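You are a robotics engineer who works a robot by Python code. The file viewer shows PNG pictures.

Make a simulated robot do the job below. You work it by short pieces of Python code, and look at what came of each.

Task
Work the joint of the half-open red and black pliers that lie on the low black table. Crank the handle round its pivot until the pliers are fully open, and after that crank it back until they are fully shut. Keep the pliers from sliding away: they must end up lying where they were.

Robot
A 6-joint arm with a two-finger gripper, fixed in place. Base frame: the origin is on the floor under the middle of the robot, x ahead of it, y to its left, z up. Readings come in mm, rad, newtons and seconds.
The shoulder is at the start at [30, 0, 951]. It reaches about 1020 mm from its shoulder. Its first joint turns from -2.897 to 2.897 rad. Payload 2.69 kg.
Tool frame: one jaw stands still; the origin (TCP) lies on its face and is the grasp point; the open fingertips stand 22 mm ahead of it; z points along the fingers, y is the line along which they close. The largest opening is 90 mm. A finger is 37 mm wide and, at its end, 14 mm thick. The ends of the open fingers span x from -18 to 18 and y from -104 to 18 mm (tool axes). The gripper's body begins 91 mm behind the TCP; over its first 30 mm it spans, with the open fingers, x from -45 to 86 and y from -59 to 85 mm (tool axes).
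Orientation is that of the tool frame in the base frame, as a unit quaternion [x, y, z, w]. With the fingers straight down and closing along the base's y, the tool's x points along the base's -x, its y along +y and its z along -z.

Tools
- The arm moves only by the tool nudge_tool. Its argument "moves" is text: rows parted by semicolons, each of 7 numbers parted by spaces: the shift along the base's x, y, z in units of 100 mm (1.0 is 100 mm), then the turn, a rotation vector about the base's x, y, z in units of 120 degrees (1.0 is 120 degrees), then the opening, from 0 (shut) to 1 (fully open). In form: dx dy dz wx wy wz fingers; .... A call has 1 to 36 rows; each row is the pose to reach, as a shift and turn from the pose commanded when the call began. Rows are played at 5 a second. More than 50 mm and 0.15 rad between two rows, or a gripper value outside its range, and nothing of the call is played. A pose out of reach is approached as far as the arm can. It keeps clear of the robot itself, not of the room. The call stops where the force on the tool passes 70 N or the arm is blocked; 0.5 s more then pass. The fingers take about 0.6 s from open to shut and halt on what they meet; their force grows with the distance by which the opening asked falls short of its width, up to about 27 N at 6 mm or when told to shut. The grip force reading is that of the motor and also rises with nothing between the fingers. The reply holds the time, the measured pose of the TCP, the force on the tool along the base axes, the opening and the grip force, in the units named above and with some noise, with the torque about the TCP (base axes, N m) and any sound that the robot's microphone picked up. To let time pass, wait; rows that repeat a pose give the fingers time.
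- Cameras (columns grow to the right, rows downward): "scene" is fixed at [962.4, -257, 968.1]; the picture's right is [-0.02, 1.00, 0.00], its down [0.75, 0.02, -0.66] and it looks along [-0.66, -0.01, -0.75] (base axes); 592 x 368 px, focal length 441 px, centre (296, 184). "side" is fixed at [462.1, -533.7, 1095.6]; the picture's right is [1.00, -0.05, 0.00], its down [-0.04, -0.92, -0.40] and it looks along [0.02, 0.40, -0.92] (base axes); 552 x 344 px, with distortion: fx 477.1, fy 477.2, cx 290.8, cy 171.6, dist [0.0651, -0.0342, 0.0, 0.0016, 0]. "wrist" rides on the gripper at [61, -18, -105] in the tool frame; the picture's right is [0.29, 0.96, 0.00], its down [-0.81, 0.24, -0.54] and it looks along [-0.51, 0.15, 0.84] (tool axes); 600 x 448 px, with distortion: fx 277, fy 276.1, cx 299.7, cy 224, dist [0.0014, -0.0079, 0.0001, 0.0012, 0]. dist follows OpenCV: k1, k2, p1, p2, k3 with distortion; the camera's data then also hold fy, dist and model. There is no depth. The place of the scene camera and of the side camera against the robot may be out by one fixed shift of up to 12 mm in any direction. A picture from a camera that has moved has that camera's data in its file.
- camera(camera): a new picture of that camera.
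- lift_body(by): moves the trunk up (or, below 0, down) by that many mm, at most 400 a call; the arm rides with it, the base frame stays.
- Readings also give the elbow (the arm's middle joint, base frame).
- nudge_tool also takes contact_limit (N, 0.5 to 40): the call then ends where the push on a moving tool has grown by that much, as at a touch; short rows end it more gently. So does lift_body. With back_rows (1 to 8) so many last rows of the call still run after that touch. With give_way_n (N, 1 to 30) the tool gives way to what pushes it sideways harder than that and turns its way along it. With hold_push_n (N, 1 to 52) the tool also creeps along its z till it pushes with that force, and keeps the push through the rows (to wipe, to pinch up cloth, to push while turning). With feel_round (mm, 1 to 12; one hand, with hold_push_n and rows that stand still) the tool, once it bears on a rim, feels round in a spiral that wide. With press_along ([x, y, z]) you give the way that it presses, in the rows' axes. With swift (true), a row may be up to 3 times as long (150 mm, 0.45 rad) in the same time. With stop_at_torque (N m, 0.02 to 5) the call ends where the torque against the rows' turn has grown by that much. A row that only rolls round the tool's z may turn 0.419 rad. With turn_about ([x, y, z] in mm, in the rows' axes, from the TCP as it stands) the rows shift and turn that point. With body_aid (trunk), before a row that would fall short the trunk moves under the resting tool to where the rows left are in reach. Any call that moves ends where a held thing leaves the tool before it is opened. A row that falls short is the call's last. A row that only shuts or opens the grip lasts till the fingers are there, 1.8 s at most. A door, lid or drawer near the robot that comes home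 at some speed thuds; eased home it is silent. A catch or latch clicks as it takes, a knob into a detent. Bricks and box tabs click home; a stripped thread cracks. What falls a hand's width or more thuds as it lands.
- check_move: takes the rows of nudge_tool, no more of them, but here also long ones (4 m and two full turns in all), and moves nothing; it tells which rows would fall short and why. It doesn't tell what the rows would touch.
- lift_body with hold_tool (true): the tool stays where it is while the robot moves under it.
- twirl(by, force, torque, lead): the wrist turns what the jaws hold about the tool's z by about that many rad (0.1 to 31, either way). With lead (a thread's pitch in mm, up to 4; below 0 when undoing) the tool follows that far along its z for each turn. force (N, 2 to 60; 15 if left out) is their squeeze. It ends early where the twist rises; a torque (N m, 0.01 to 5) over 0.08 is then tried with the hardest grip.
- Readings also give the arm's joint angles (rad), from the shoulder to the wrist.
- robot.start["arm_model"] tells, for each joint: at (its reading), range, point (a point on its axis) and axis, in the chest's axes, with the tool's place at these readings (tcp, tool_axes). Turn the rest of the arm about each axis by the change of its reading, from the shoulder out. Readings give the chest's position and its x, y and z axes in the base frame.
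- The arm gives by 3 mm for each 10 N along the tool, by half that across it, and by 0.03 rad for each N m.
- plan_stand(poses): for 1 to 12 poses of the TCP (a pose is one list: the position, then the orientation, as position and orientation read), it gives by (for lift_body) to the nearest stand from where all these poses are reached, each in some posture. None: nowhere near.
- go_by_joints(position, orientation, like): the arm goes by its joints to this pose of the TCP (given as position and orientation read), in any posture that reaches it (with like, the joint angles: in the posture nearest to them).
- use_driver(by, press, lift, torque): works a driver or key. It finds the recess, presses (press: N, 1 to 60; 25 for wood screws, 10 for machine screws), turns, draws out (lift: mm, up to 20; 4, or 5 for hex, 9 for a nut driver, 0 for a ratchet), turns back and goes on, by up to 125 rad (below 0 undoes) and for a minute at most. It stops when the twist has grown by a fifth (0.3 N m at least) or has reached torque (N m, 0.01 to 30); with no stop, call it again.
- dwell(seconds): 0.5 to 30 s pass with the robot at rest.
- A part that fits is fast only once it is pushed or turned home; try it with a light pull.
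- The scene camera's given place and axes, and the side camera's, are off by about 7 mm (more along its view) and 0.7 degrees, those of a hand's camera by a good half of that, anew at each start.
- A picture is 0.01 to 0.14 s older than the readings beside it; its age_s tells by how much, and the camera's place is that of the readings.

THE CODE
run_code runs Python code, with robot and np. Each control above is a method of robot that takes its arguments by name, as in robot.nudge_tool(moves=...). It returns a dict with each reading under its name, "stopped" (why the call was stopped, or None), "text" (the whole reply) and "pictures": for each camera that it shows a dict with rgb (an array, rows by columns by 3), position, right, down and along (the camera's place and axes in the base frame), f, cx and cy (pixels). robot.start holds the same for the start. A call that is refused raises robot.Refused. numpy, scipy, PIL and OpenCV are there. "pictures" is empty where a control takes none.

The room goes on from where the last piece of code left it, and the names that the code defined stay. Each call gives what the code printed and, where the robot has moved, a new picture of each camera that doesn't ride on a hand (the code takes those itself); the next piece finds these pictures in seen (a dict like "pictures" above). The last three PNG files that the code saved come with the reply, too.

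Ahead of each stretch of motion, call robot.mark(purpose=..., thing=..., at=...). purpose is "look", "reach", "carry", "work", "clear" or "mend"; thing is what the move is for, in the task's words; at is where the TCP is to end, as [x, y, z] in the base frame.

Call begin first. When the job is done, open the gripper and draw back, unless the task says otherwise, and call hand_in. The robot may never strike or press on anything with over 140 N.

Request:
begin()

```text
The code runs in /workdir/runs/start0.
time: 0.0
position: [304.6, -397.2, 588.8]
orientation: [0.0, 1.0, 0.0, -0.001]
ft_force: [-0.5, -1.0, -0.7]
ft_torque: [0.0, 0.02, -0.03]
width: 90.0
grasp_force: 0.1
joint angles: [0.967, 0.883, 0.0, 1.977, -0.002, 0.278, -0.965]
elbow: [224.9, -278.2, 1179.3]
trunk travel left (down, up): [-19.0, 521.0]
chest position: [1.9, -1.8, 949.5]
chest axes: [[1.0, 0.0, -0.0021], [0.0, 1.0, 0.0025], [0.0021, -0.0025, 1.0]]
at 0 s; pictures: scene, side
```

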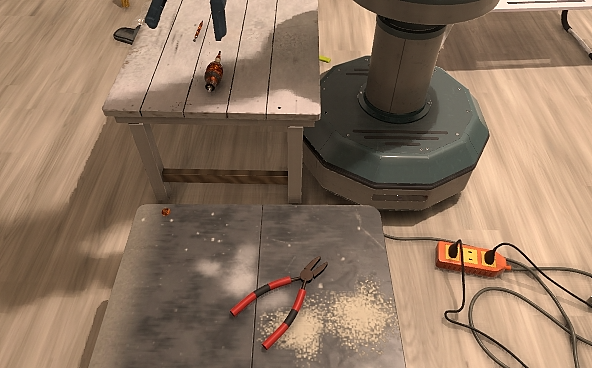

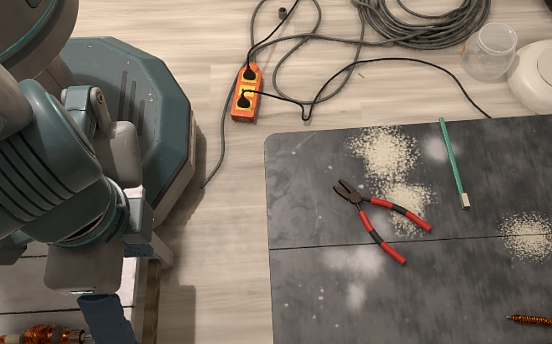

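```python
import cv2, json
from PIL import Image
print({k:(v if k not in('pictures',) else None) for k,v in robot.start.items()})
P=robot.start['pictures']
for k,p in P.items():
    print(k,{a:b for a,b in p.items() if a!='rgb'})
def crop(p,x0,y0,x1,y1,s,name):
    im=Image.fromarray(p['rgb'][y0:y1,x0:x1]).resize(((x1-x0)*s,(y1-y0)*s),Image.BICUBIC); im.save(name)
crop(P['scene'],220,240,350,360,8,'a.png')
crop(P['side'],320,165,450,275,8,'b.png')
w=robot.camera(camera='wrist')
print(w['text'])
Image.fromarray(w['pictures']['wrist']['rgb']).save('c.png')
```

```text
{'stopped': None, 'text': 'time: 0.0\nposition: [304.6, -397.2, 588.8]\norientation: [0.0, 1.0, 0.0, -0.001]\nft_force: [-0.5, -1.0, -0.7]\nft_torque: [0.0, 0.02, -0.03]\nwidth: 90.0\ngrasp_force: 0.1\njoint angles: [0.967, 0.883, 0.0, 1.977, -0.002, 0.278, -0.965]\nelbow: [224.9, -278.2, 1179.3]\ntrunk travel left (down, up): [-19.0, 521.0]\nchest position: [1.9, -1.8, 949.5]\nchest axes: [[1.0, 0.0, -0.0021], [0.0, 1.0, 0.0025], [0.0021, -0.0025, 1.0]]', 'time': 0.0, 'position': [304.6, -397.2, 588.8], 'orientation': [0.0, 1.0, 0.0, -0.001], 'ft_force': [-0.5, -1.0, -0.7], 'ft_torque': [0.0, 0.02, -0.03], 'width': 90.0, 'grasp_force': 0.1, 'joint angles': [0.967, 0.883, 0.0, 1.977, -0.002, 0.278, -0.965], 'elbow': [224.9, -278.2, 1179.3], 'trunk travel left (down, up)': [-19.0, 521.0], 'chest position': [1.9, -1.8, 949.5], 'chest axes': [[1.0, 0.0, -0.0021], [0.0, 1.0, 0.0025], [0.0021, -0.0025, 1.0]], 'pictures': None, 'arm_model': {'at': [0.96639, 0.88401, 0.0, 1.97798, -0.00122, 0.27768, -0.96517], 'range': [[-2.86234, 2.86234], [-1.46608, 2.05949], [0.0, 0.0], [0.03491, 2.56563], [-2.86234, 2.86234], [-2.00713, 2.00713], [-3.00197, 3.00197]], 'point': [[28.4, 1.9, -172.4], [28.0, 2.3, 0.7], [81.3, -74.9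, 78.2], [220.0, -275.8, 228.4], [260.6, -334.6, 124.4], [301.0, -393.0, -120.1], [301.2, -393.3, -190.1]], 'axis': [[0.0021, -0.0025, -1.0], [0.8229, 0.5682, 0.0003], [0.0, 0.0, 0.0], [0.8229, 0.5682, 0.0003], [0.1588, -0.2295, -0.9603], [0.8222, 0.5693, -0.0001], [0.0029, -0.0042, -1.0]], 'slides': [False, False, False, False, False, False, False], 'tcp': [301.7, -394.0, -358.1], 'tool_axes': [[-1.0, 0.0, -0.0029], [0.0001, 1.0, -0.0042], [0.0029, -0.0042, -1.0]]}}
scene {'position': array([ 962.4, -257. ,  968.1]), 'right': array([-0.0217,  0.9998,  0.    ]), 'down': array([ 0.7526,  0.0164, -0.6583]), 'along': array([-0.6581, -0.0143, -0.7528]), 'f': 440.6, 'cx': 296.0, 'cy': 184.0, 'age_s': 0.127}
wrist {'position': array([ 242.8, -416.8,  692.6]), 'right': array([-2.881e-01,  9.576e-01, -4.000e-04]), 'down': array([0.8088, 0.2435, 0.5353]), 'along': array([ 0.5127,  0.1539, -0.8447]), 'f': 277.0, 'cx': 299.7, 'cy': 224.0, 'fy': 276.1, 'dist': array([ 0.0014, -0.0079,  0.0001,  0.0012,  0.    ]), 'model': 'radial', 'age_s': 0.139}
side {'position': array([ 462.1, -533.7, 1095.6]), 'right': array([ 0.9989, -0.046 ,  0.    ]), 'down': array([-0.0422, -0.9159, -0.3992]), 'along': array([ 0.0184,  0.3988, -0.9169]), 'f': 477.1, 'cx': 290.8, 'cy': 171.6, 'fy': 477.2, 'dist': array([ 0.0651, -0.0342,  0.    ,  0.0016,  0.    ]), 'model': 'radial', 'age_s': 0.12}
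taken
at 0 s; pictures: a.png, b.png, c.png
```

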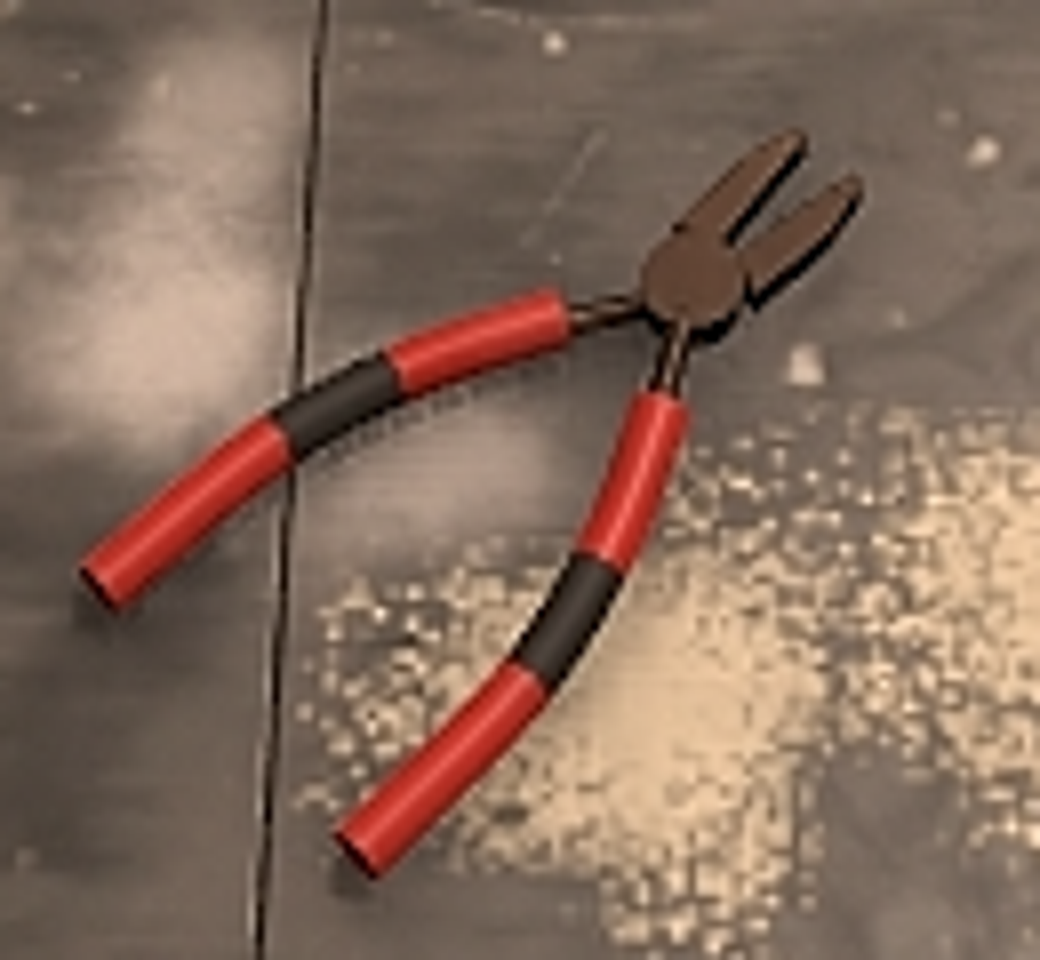

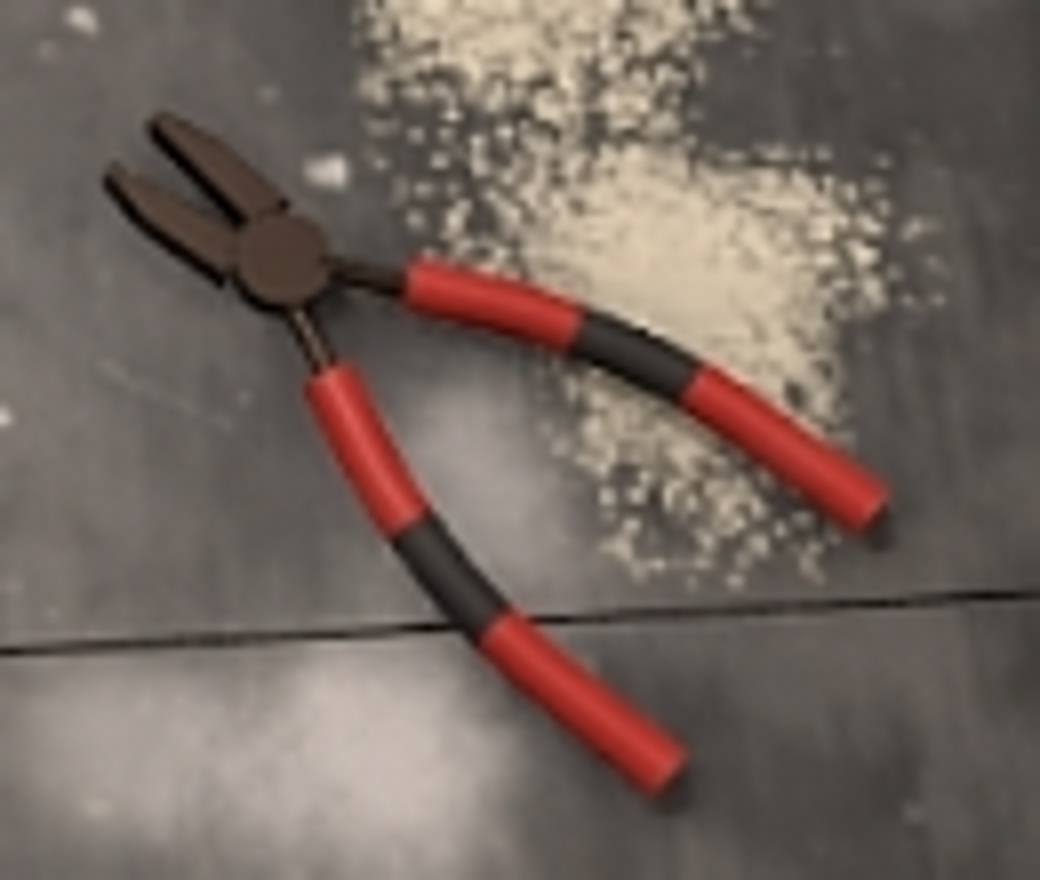

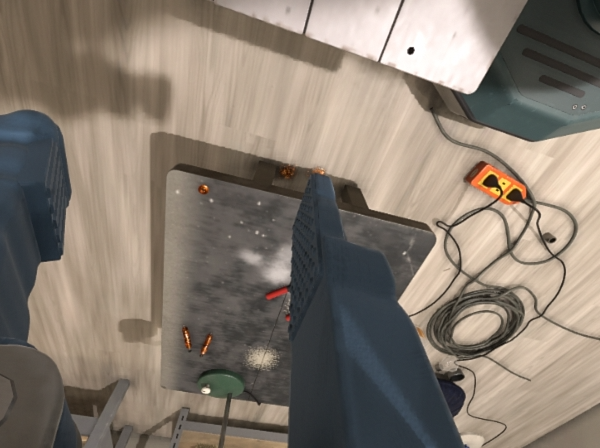

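```python
def ray(p,u,v):
    fx=p['f'];fy=p.get('fy',fx)
    K=np.array([[fx,0,p['cx']],[0,fy,p['cy']],[0,0,1.]])
    d=np.array(p.get('dist',np.zeros(5)),float)
    x,y=cv2.undistortPoints(np.array([[[u,v]]],float),K,d)[0,0]
    r=np.array(p['right'])*x+np.array(p['down'])*y+np.array(p['along'])
    return np.array(p['position'],float),r/np.linalg.norm(r)
def proj(p,X):
    fx=p['f'];fy=p.get('fy',fx)
    K=np.array([[fx,0,p['cx']],[0,fy,p['cy']],[0,0,1.]])
    d=np.array(p.get('dist',np.zeros(5)),float)
    R=np.array([p['right'],p['down'],p['along']],float)
    Xc=(np.atleast_2d(np.array(X,float))-np.array(p['position']))@R.T
    return cv2.projectPoints(Xc,np.zeros(3),np.zeros(3),K,d)[0][:,0]
def tri(rays):
    A=np.zeros((3,3));b=np.zeros(3)
    for o,r in rays:
        M=np.eye(3)-np.outer(r,r);A+=M;b+=M@o
    X=np.linalg.solve(A,b)
    return X,[np.linalg.norm(np.cross(X-o,r)) for o,r in rays]
def onz(p,u,v,z):
    o,r=ray(p,u,v);return o+r*(z-o[2])/r[2]
sc=lambda x,y:(220+(x+.5)/8-.5,240+(y+.5)/8-.5)
sd=lambda x,y:(320+(x+.5)/8-.5,165+(y+.5)/8-.5)
pts={'pivot':((692,277),(284,257)),'tipL':((795,135),(115,168)),'tipR':((853,181),(163,116)),
'A0':((565,313),(333,373)),'A1':((393,372),(412,525)),'A2':((282,438),(497,625)),'A3':((100,587),(670,778)),
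'B0':((662,397),(412,280)),'B1':((603,560),(577,330)),'B2':((531,675),(695,385)),'B3':((358,852),(877,512))}
for k,(a,b) in pts.items():
    X,e=tri([ray(P['scene'],*sc(*a)),ray(P['side'],*sd(*b))]);print(k,X.round(1),np.round(e,1))
# table marks
for k,(a,b) in {'spot':((805,365),(326,171)),'spot2':((984,151),(81,19)),'spot3':((553,42),(0,415))}.items():
    X,e=tri([ray(P['scene'],*sc(*a)),ray(P['side'],*sd(*b))]);print(k,X.round(1),np.round(e,1))
Image.fromarray(P['scene']['rgb']).resize((1776,1104),Image.BICUBIC).save('a.png')
Image.fromarray(P['side']['rgb']).resize((1656,1032),Image.BICUBIC).save('b.png')
Image.fromarray(w['pictures']['wrist']['rgb']).resize((1500,1120),Image.BICUBIC).save('c.png')
```

```text
pivot [ 588.4 -247.   311.6] [1.4 1.4]
tipL [ 553.3 -224.8  311.9] [1.6 1.6]
tipR [ 564.8 -212.7  312.2] [1.3 1.3]
A0 [ 596.5 -273.5  309.9] [1.4 1.4]
A1 [ 610.1 -308.2  308.8] [1.9 1.9]
A2 [ 625.3 -330.1  308.4] [1.6 1.6]
A3 [ 657.3 -363.6  306.7] [1.8 1.8]
B0 [ 615.8 -253.1  310.6] [1.2 1.2]
B1 [ 650.5 -264.7  307.8] [0.8 0.8]
B2 [ 674.3 -278.2  307.2] [0.9 0.9]
B3 [ 709.1 -308.7  306.8] [1.8 1.8]
spot [ 601.8 -222.8  299.7] [1.6 1.6]
spot2 [ 549.7 -183.2  300.7] [1.2 1.2]
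spot3 [ 524.8 -278.   303.1] [1.8 1.8]
at 0 s; pictures: a.png, b.png, c.png
```

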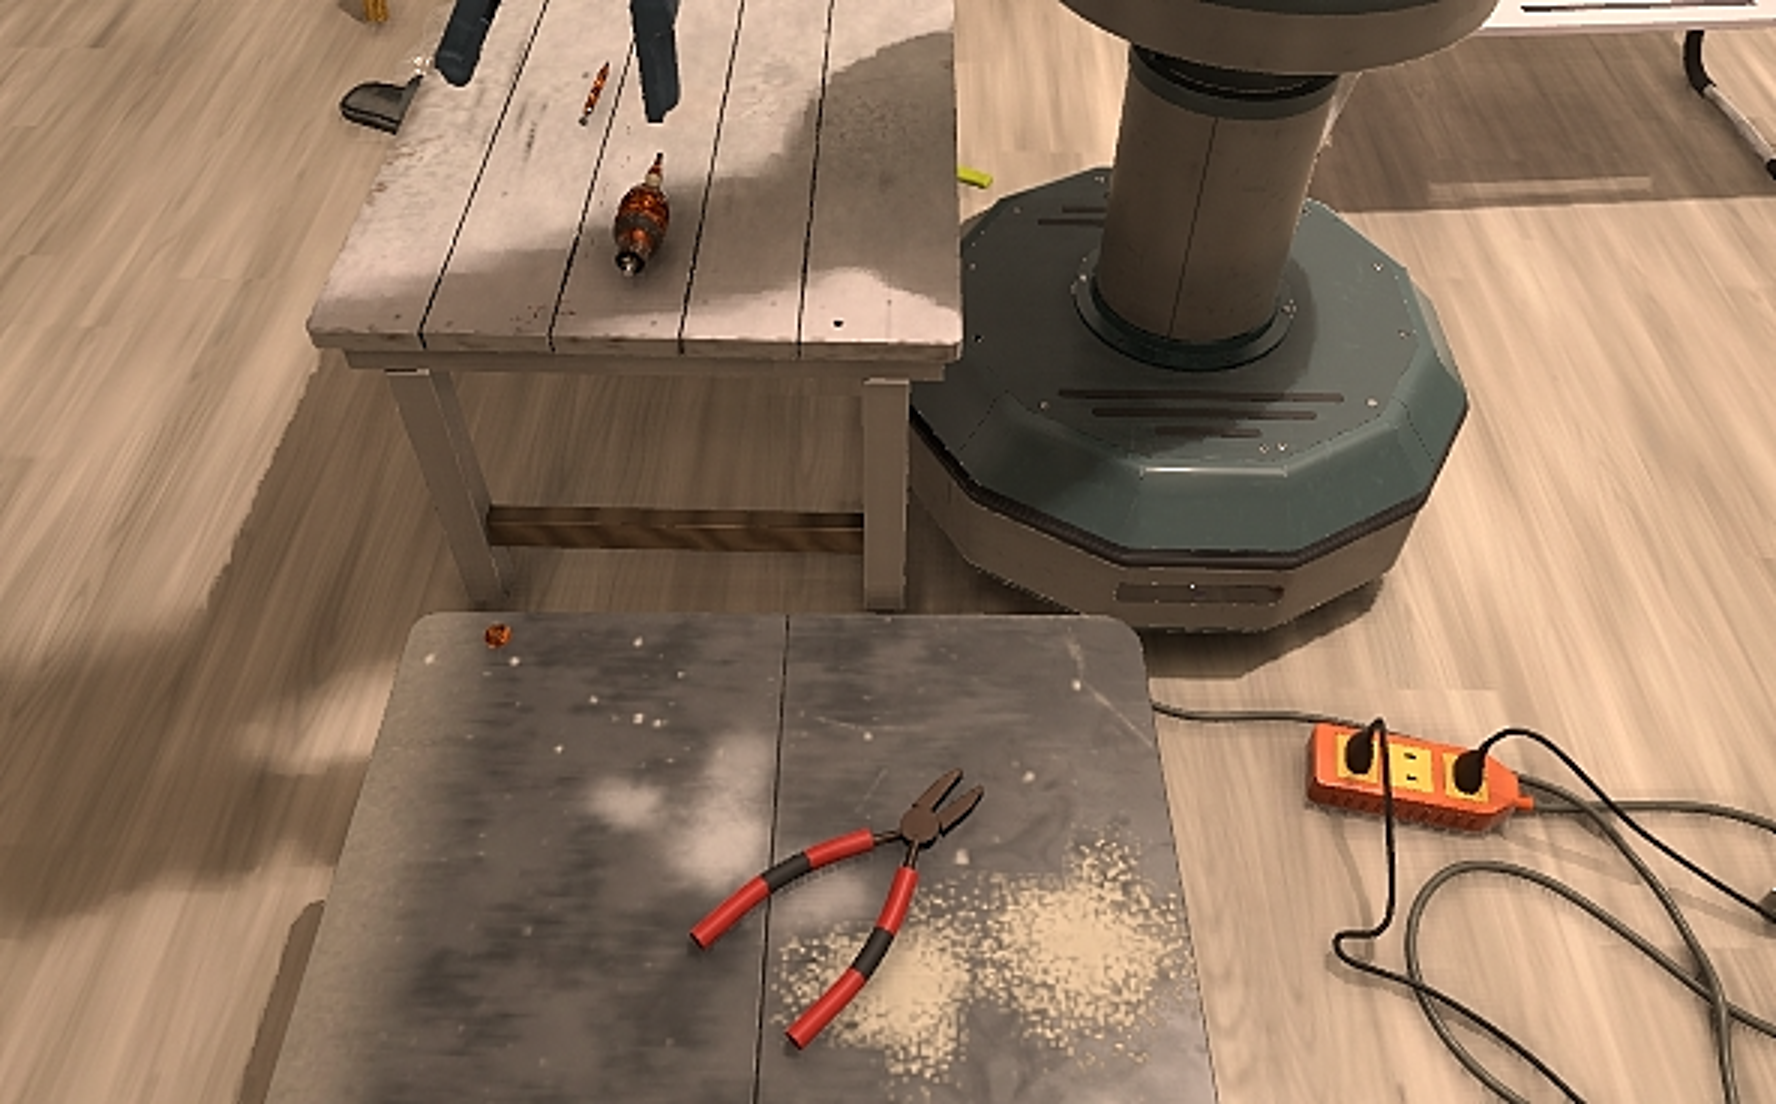

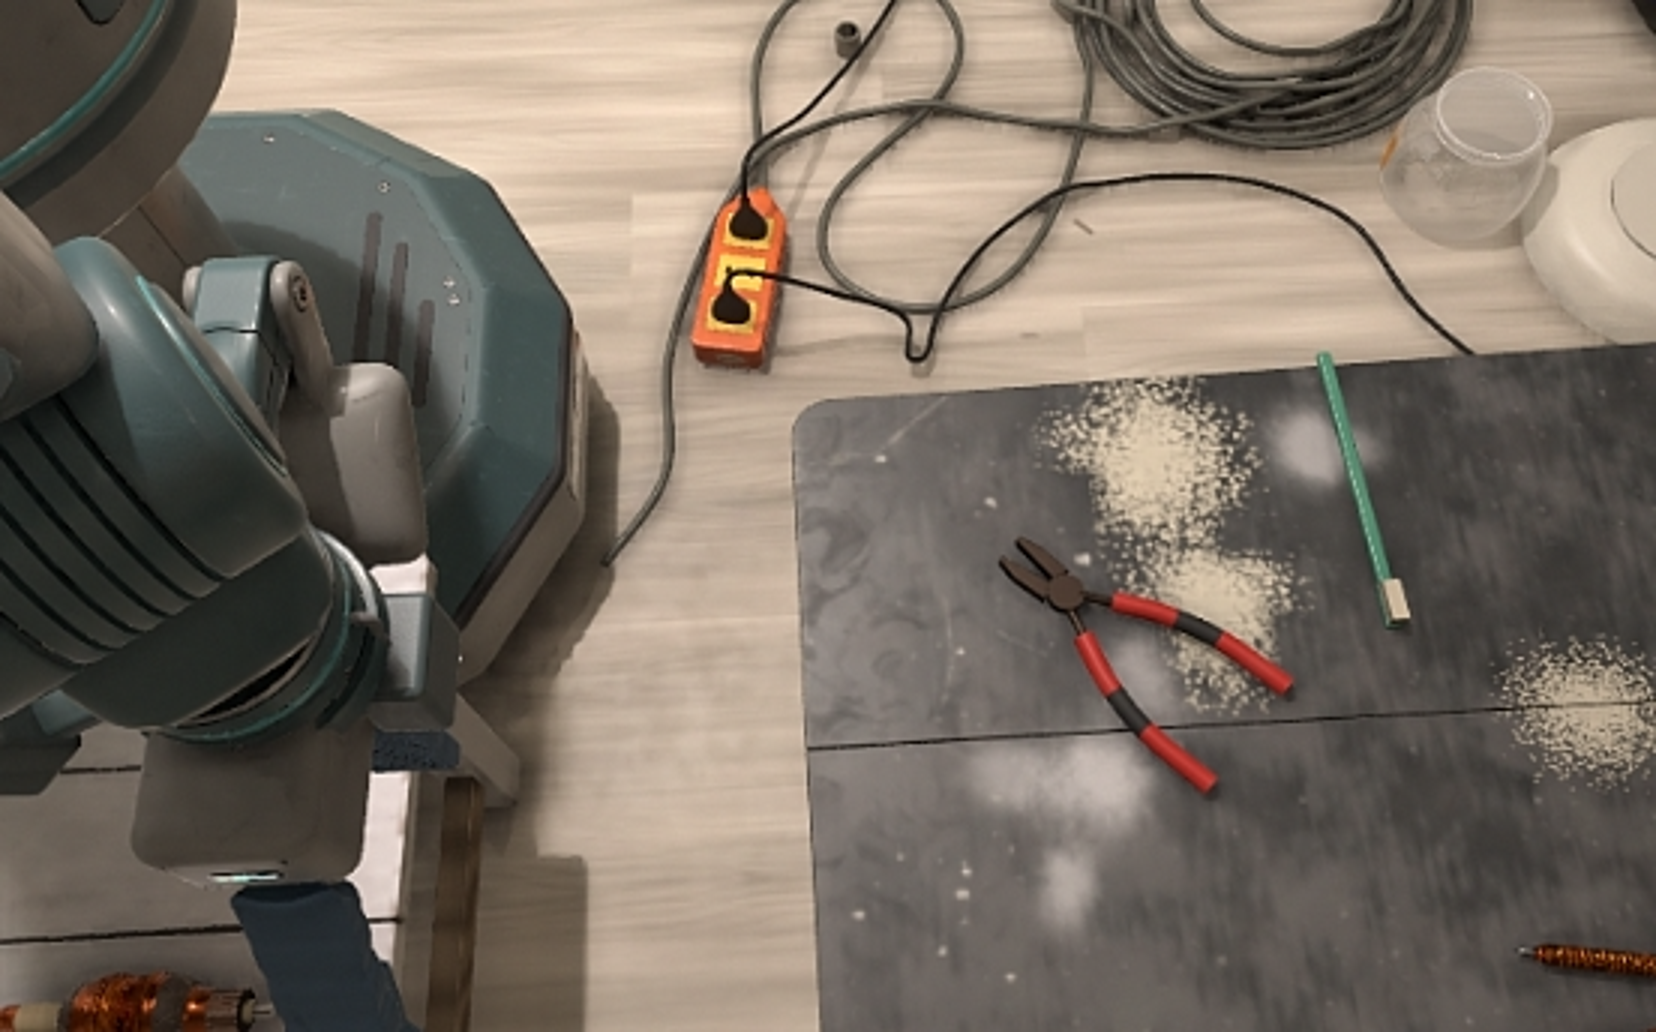

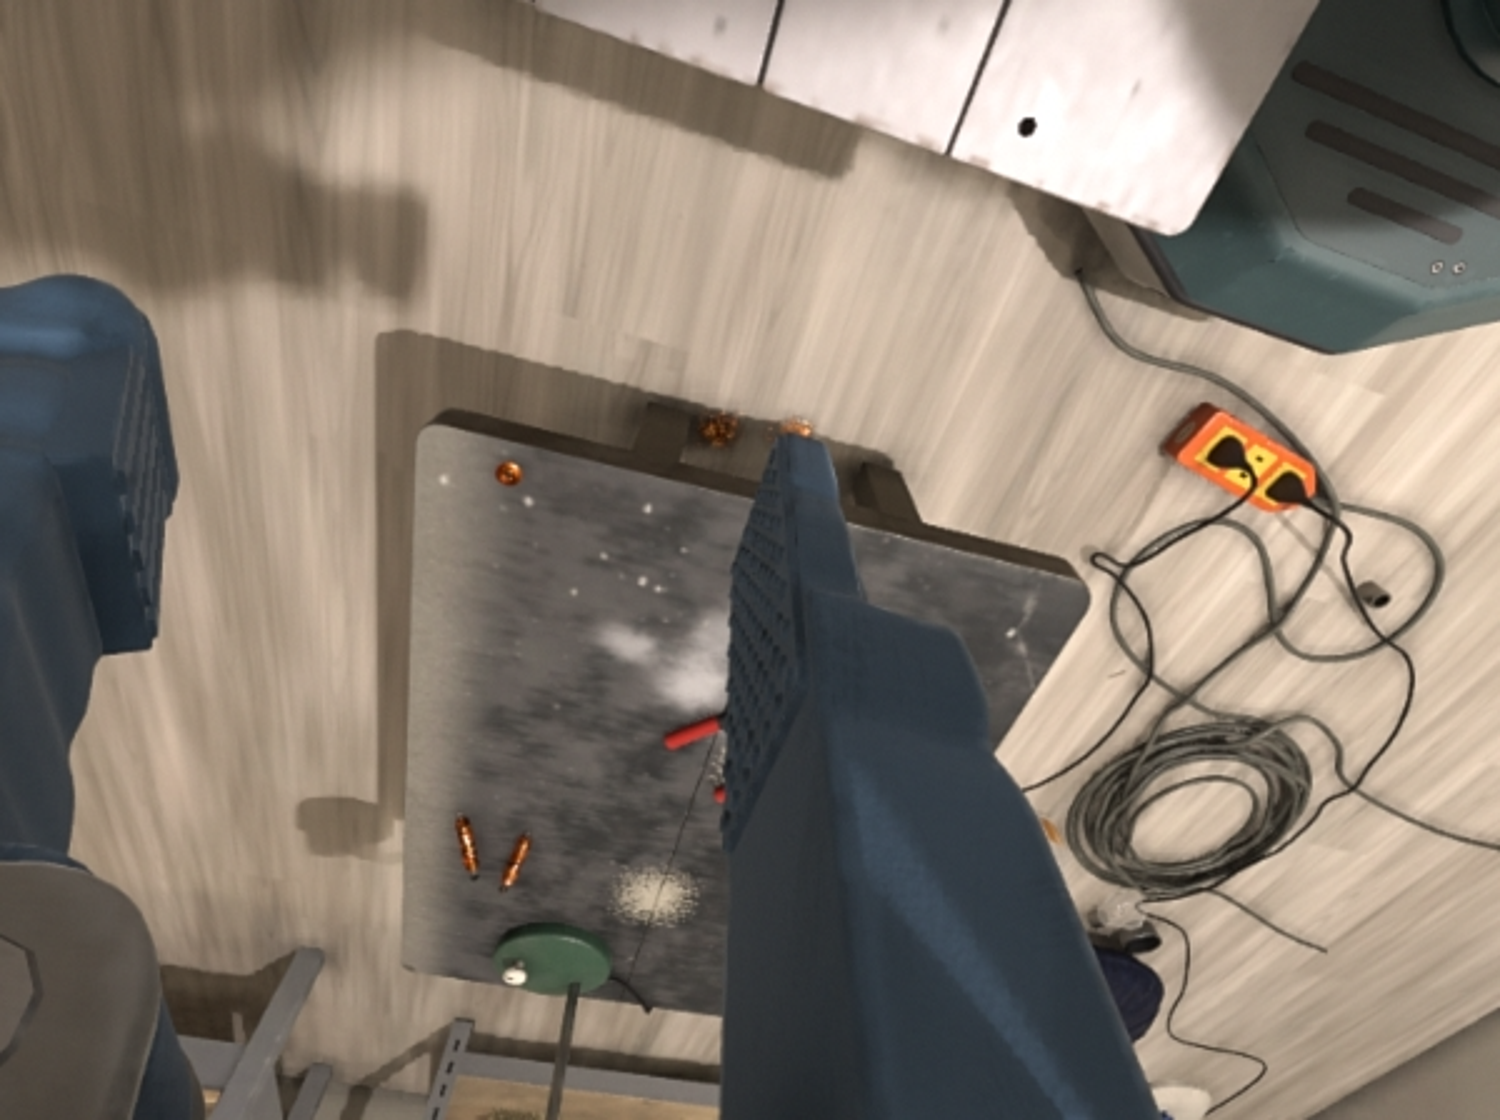

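```python
from scipy.spatial.transform import Rotation as Rot
R0=Rot.from_quat([0,1,0,0])
def yawof(q): return (Rot.from_quat(q)*R0.inv()).as_rotvec()
def rows(lst):
    return ';'.join(' '.join('%.5f'%v for v in (*(np.array(d)/100),*(np.array(w)/np.radians(120)),f)) for d,w,f in lst)
def ss(t): return t*t*(3-2*t)
cur=np.array(robot.start['position'])
goal=np.array([682.,-283.,385.])+np.array([.62,.78])*11
yaw=np.radians(-38)
N=16
L=[]
for i in range(1,N+1):
    s=ss(i/N)
    d=(goal-cur)*s
    d[2]=(goal-cur)[2]*s**1.5
    L.append((d,[0,0,yaw*s],1-(1-.38)*s))
print(max(np.linalg.norm(L[i][0]-L[i-1][0]) for i in range(1,N)))
c=robot.check_move(moves=rows(L));print(c['text'])
q=(Rot.from_rotvec([0,0,yaw])*R0).as_quat()
print(robot.plan_stand(poses=[[690,-275,315,*q],[700,-230,315,*(Rot.from_rotvec([0,0,yaw+.5])*R0).as_quat()]])['text'])
```

```text
Traceback (most recent call last):
  File "code3", line 9, in <module>
    goal=np.array([682.,-283.,385.])+np.array([.62,.78])*11
         ~~~~~~~~~~~~~~~~~~~~~~~~~~~^~~~~~~~~~~~~~~~~~~~~~~
ValueError: operands could not be broadcast together with shapes (3,) (2,)
at 0 s; pictures: none, as the robot has not moved
```

```python
goal=np.array([682.,-283.,385.])+np.array([.62,.78,0])*11
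yaw=np.radians(-38)
N=16
L=[]
for i in range(1,N+1):
    s=ss(i/N)
    d=(goal-cur)*s
    d[2]=(goal-cur)[2]*s**1.5
    L.append((d,[0,0,yaw*s],1-(1-.38)*s))
print(max(np.linalg.norm(L[i][0]-L[i-1][0]) for i in range(1,N)))
c=robot.check_move(moves=rows(L));print(c['text'])
q=(Rot.from_rotvec([0,0,yaw])*R0).as_quat()
print(robot.plan_stand(poses=[[690,-275,315,*map(float,q)],[700,-230,315,*map(float,(Rot.from_rotvec([0,0,yaw+.5])*R0).as_quat())]])['text'])
# start wrist picture against the fixed cameras
W0=w['pictures']['wrist']
for nm,a,b in [('s1',(638,641),(648,508)),('s2',(638,718),(642,581)),('s3',(1076,685),(1011,633)),('s4',(430,659),(444,479)),('s5',(514,661),(528,500)),('hole',(838,323),(1027,126))]:
    print(nm,*[np.round(x,1) for x in tri([ray(P['scene'],(a[0]+.5)/3-.5,(a[1]+.5)/3-.5),ray(W0,(b[0]+.5)/2.5-.5,(b[1]+.5)/2.5-.5)])])
print('tip in scene',proj(P['scene'],[304.6,-393,566.8]),((656+.5)/3-.5,(121+.5)/3-.5))
```

```text
43.118084440215625
every row is in reach
by: None
s1 [ 459.5 -422.6  305.1] [3.4 3.4]
s2 [ 516.4 -414.5  303.7] [3.3 3.3]
s3 [ 484.9 -151.1  302.2] [1.3 1.3]
s4 [ 476.8 -549.1  304.3] [4.3 4.3]
s5 [ 476.6 -497.   304. ] [4. 4.]
hole [ 211.4 -309.6  360.3] [0.5 0.5]
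tip in scene [[223.23931548  44.62610966]] (218.33333333333334, 40.0)
at 0 s; pictures: scene, side
```

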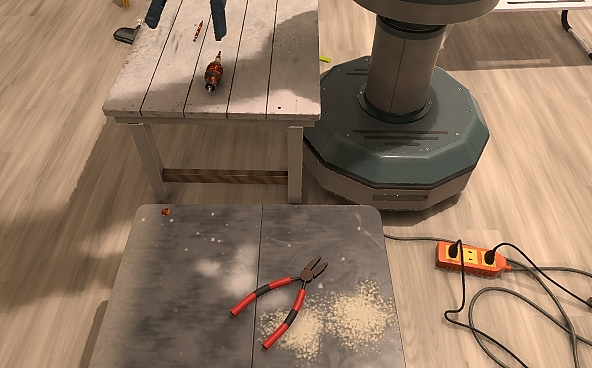

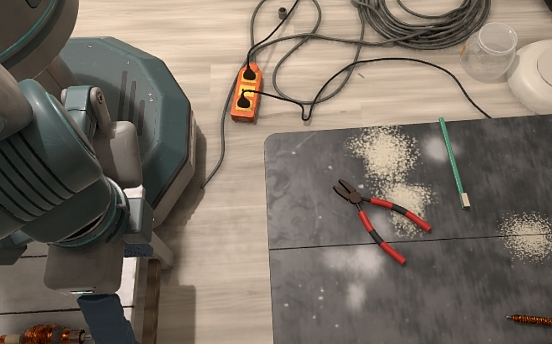

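```python
piv=np.array([590.,-241.,0])
def rz(a): return Rot.from_rotvec([0,0,a])
for g0 in ([624,-310,322],[632,-320,322],[640,-330,322]):
    g0=np.array(g0,float)
    L=[]
    for a in (0,-15,-30,-10,10,15):
        a=np.radians(a)
        p=piv+rz(a).apply(g0-piv)
        L.append((p-cur,[0,0,np.radians(-53)+a],.3))
    print(g0,robot.check_move(moves=rows(L))['text'])
```

```text
[ 624. -310.  322.] every row is in reach
[ 632. -320.  322.] would fall short: row 5, 6 (row 5: the arm is stretched; short by 10.0 mm and 0.105 rad; no clear posture reaches the last pose from here; it does with the tool turned by [-0.314, -0.419, 0.0] rad about the base axes; with body_aid the robot looks for a place from which the rows are in reach)
[ 640. -330.  322.] would fall short: row 1, 2, 5, 6 (row 1: the arm is stretched; short by 16.0 mm and 0.035 rad; no clear posture reaches the last pose from here; it does with the tool turned by [-0.314, -0.419, 0.0] rad about the base axes; with body_aid the robot looks for a place from which the rows are in reach)
at 0 s; pictures: scene, side
```

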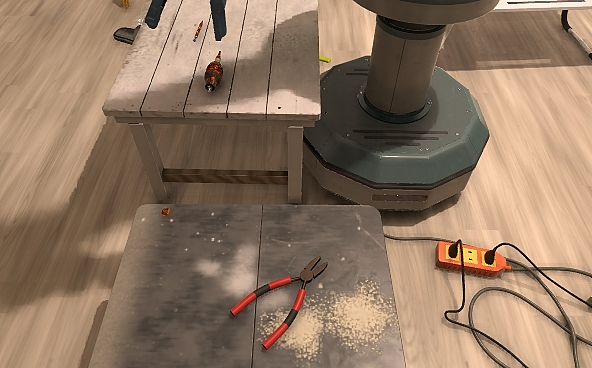

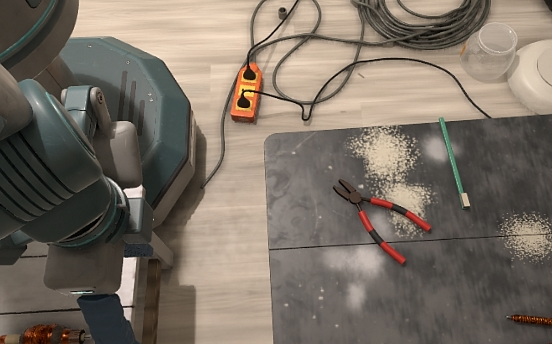

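```python
LEAN=np.radians(10)
def ori(yaw,lean=LEAN): return rz(yaw)*Rot.from_rotvec([0,-lean,0])*R0
cmd_p=np.array(robot.start['position']);cmd_R=Rot.from_quat(robot.start['orientation'])
def rel(poses): return rows([(np.array(p)-cmd_p,(R*cmd_R.inv()).as_rotvec(),f) for p,R,f in poses])
def play(poses,**k):
    global cmd_p,cmd_R
    r=robot.nudge_tool(moves=rel(poses),**k)
    if r['stopped']:
        cmd_p=np.array(r['position']);cmd_R=Rot.from_quat(r['orientation'])
    else:
        cmd_p=np.array(poses[-1][0],float);cmd_R=poses[-1][1]
    print(r['text']);print('cmd',cmd_p.round(1),'rot err deg',np.degrees((Rot.from_quat(r['orientation'])*cmd_R.inv()).as_rotvec()).round(2))
    return r
yaw=np.radians(-55)
g0=np.array([623.,-308,322])
chk=[(piv+rz(np.radians(a)).apply(g0-piv),ori(yaw+np.radians(a)),.3) for a in (0,-15,-35,-10,10,20)]
t=robot.check_move(moves=rel(chk))['text'];print(t)
goal=np.array([626.,-306,370])
rv=(ori(yaw)*cmd_R.inv()).as_rotvec()
N=15;L=[]
for i in range(1,N+1):
    s=ss(i/N);d=(goal-cmd_p)*s;d[2]=(goal-cmd_p)[2]*s**1.4
    L.append((cmd_p+d,Rot.from_rotvec(rv*s)*cmd_R,1-(1-.36)*s))
t2=robot.check_move(moves=rel(L))['text'];print(t2)
if 'every row' in t and 'every row' in t2:
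    robot.mark(purpose='reach',thing='handle of the red and black pliers',at=[623,-308,324])
    r=play(L)
    W1=robot.camera(camera='wrist')['pictures']['wrist']
    Image.fromarray(W1['rgb']).resize((1800,1344),Image.BICUBIC).save('c.png')
```

```text
every row is in reach
every row is in reach
time: 3.5
position: [625.3, -305.8, 370.3]
orientation: [0.46, 0.884, -0.039, 0.076]
ft_force: [-0.9, 0.2, 0.6]
ft_torque: [-0.02, 0.03, 0.0]
width: 32.1
grasp_force: 0.0
joint angles: [0.443, 1.58, 0.0, 1.023, -0.218, 0.394, 0.71]
elbow: [397.2, -174.4, 910.4]
joints allow a turn about the tool's z of: [2.269, -3.665]
trunk travel left (down, up): [-19.0, 521.0]
chest position: [4.0, -2.1, 950.5]
chest axes: [[1.0, 0.0, -0.0038], [0.0, 1.0, 0.0016], [0.0038, -0.0016, 1.0]]
cmd [ 626. -306.  370.] rot err deg [0.2  0.07 0.02]
at 4 s; pictures: scene, side, c.png
```

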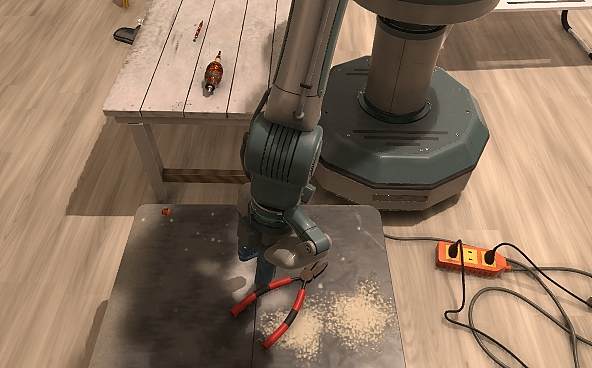

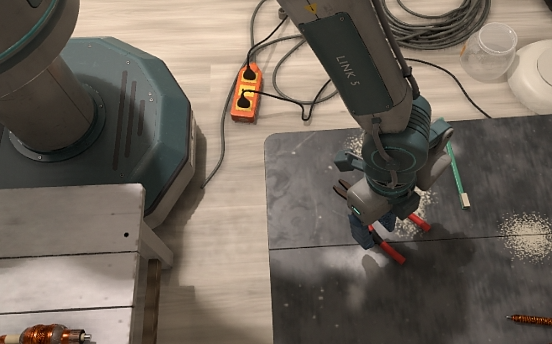

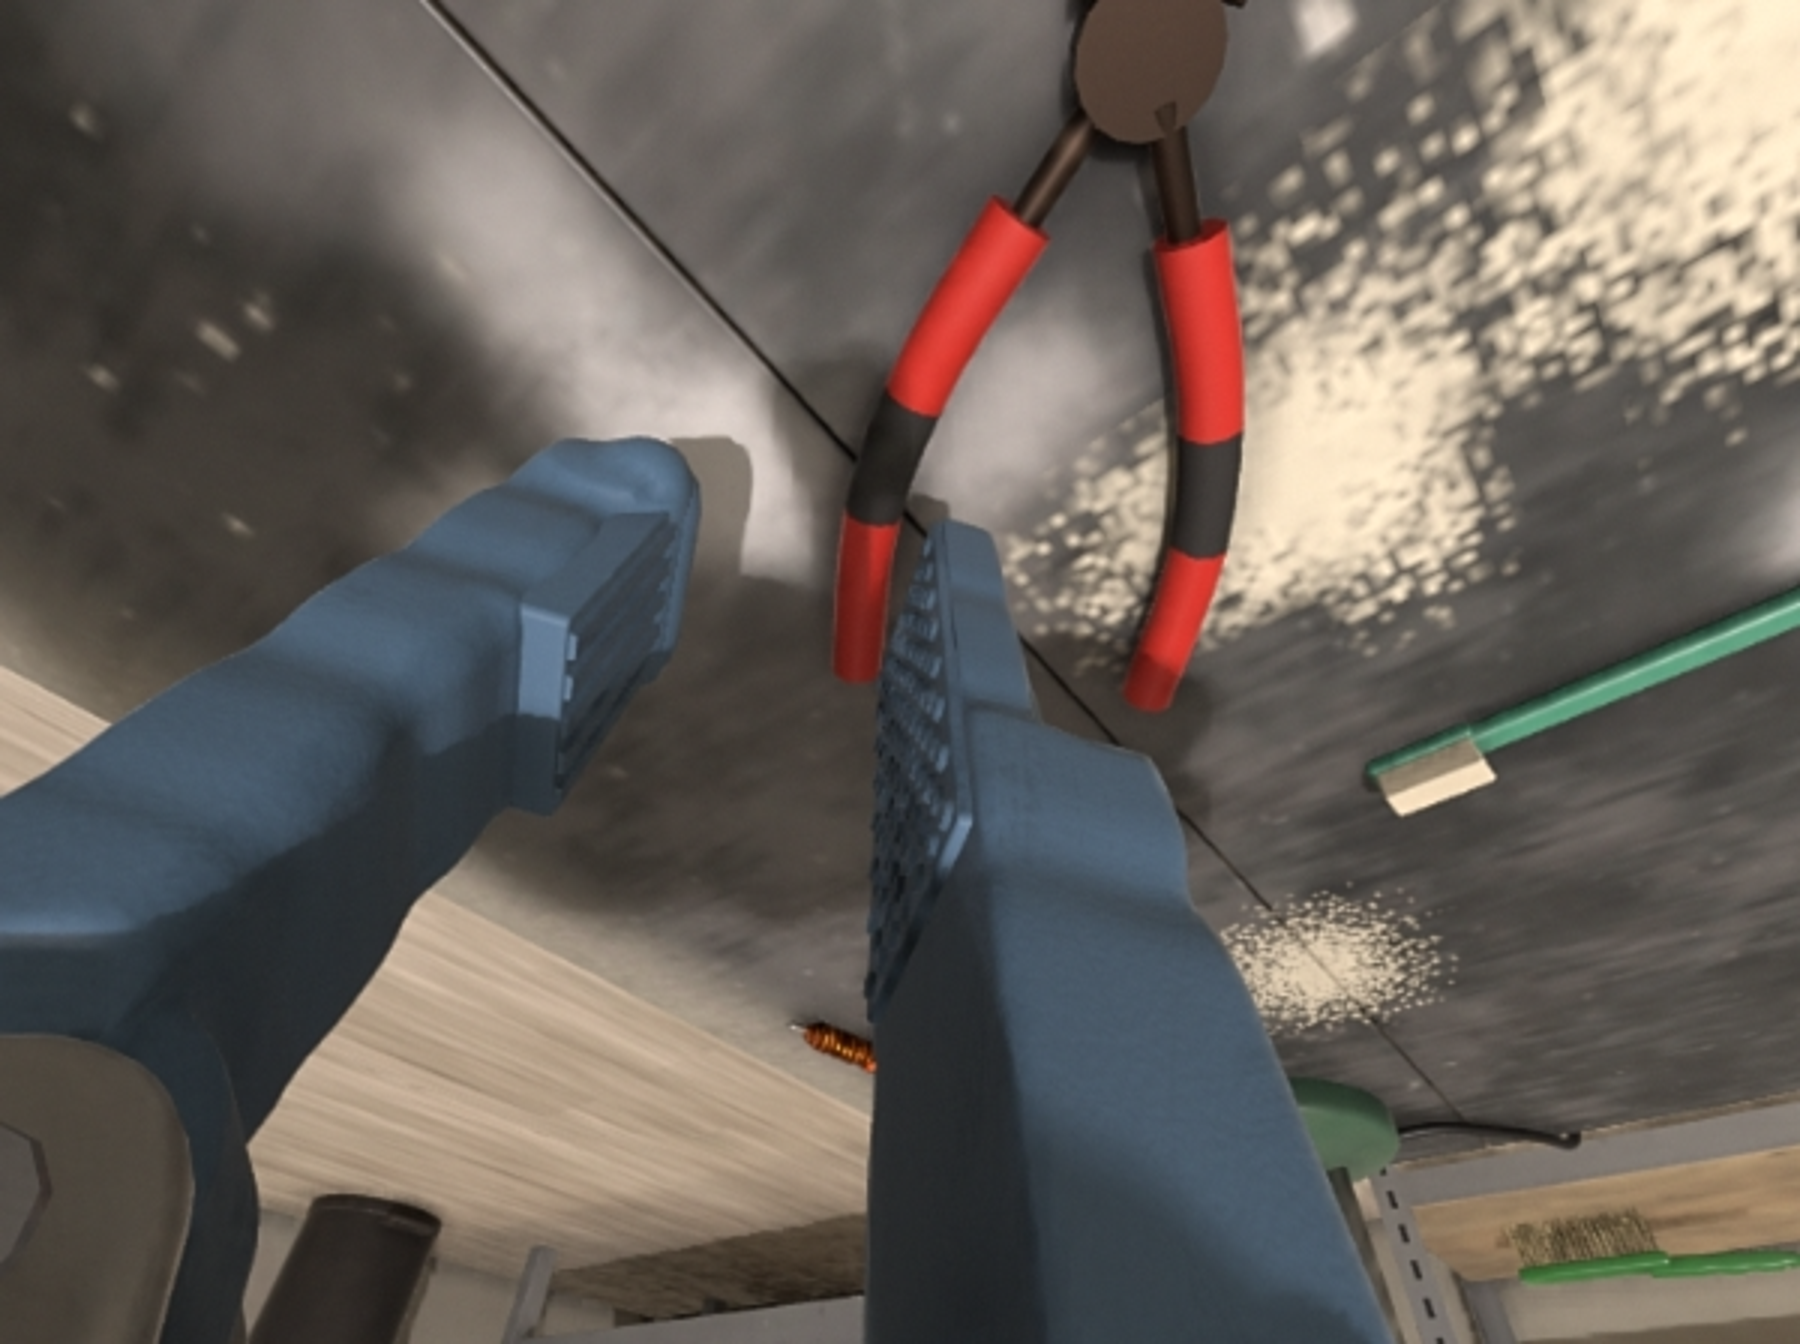

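```python
S1=dict(seen)
w3=lambda x,y:((x+.5)/3-.5,(y+.5)/3-.5)
w25=lambda x,y:((x+.5)/2.5-.5,(y+.5)/2.5-.5)
wp={'pivot':(1151,54),'A0':(1022,217),'A1':(914,402),'A2':(872,515),'A3':(856,672),'B0':(1191,236),'B1':(1211,434),'B2':(1198,548),'B3':(1150,700),'spot':(1322,22)}
for k,v in wp.items(): print(k,onz(W1,*w3(*v),{'pivot':314,'spot':302}.get(k,308.5)).round(1))
pT=np.array(r['position']);RT=Rot.from_quat(r['orientation'])
for q_ in ([0,0,22],[18,0,22],[-18,0,22],[10,0,22],[10,8,22],[18,0,-22],[-18,0,-22],[0,0,0]):
    X=pT+RT.apply(q_);print(q_,((proj(W1,X)+.5)*3-.5).round(),proj(S1['scene'],X).round(1),proj(S1['side'],X).round(1))
crop(S1['scene'],220,240,350,360,8,'a.png');crop(S1['side'],320,165,450,275,8,'b.png')
def ortho(p,z,x0=530,x1=740,y0=-400,y1=-190,s=5):
    xs,ys=np.meshgrid(np.arange(x0,x1,1/s),np.arange(y1,y0,-1/s))
    uv=proj(p,np.c_[xs.ravel(),ys.ravel(),np.full(xs.size,z)]).reshape(*xs.shape,2).astype(np.float32)
    im=cv2.remap(p['rgb'],uv[...,0],uv[...,1],cv2.INTER_CUBIC)
    return im
im=ortho(W1,308.5)
Image.fromarray(im).save('c.png')
```

```text
pivot [ 592.8 -237.3  314. ]
A0 [ 600.5 -263.5  308.5]
A1 [ 614.9 -297.1  308.5]
A2 [ 629.2 -319.4  308.5]
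A3 [ 661.2 -351.3  308.5]
B0 [ 620.  -243.   308.5]
B1 [ 654.6 -255.4  308.5]
B2 [ 677.3 -268.7  308.5]
B3 [ 711.8 -297.7  308.5]
spot [ 607.  -214.4  302. ]
[0, 0, 22] [[896. 599.]] [[267.4 283.3]] [[386.2 224.1]]
[18, 0, 22] [[929. 502.]] [[277.1 278.6]] [[378.5 216.4]]
[-18, 0, 22] [[868. 684.]] [[257.5 288.1]] [[394.1 232. ]]
[10, 0, 22] [[914. 547.]] [[272.8 280.6]] [[381.9 219.8]]
[10, 8, 22] [[960. 560.]] [[275.5 284.5]] [[385.6 217. ]]
[18, 0, -22] [[940. 642.]] [[280.4 261.9]] [[379.9 204.1]]
[-18, 0, -22] [[857. 861.]] [[259.9 271.3]] [[396.3 220.2]]
[0, 0, 0] [[896. 668.]] [[268.8 275.1]] [[387.1 218.3]]
at 4 s; pictures: a.png, b.png, c.png
```

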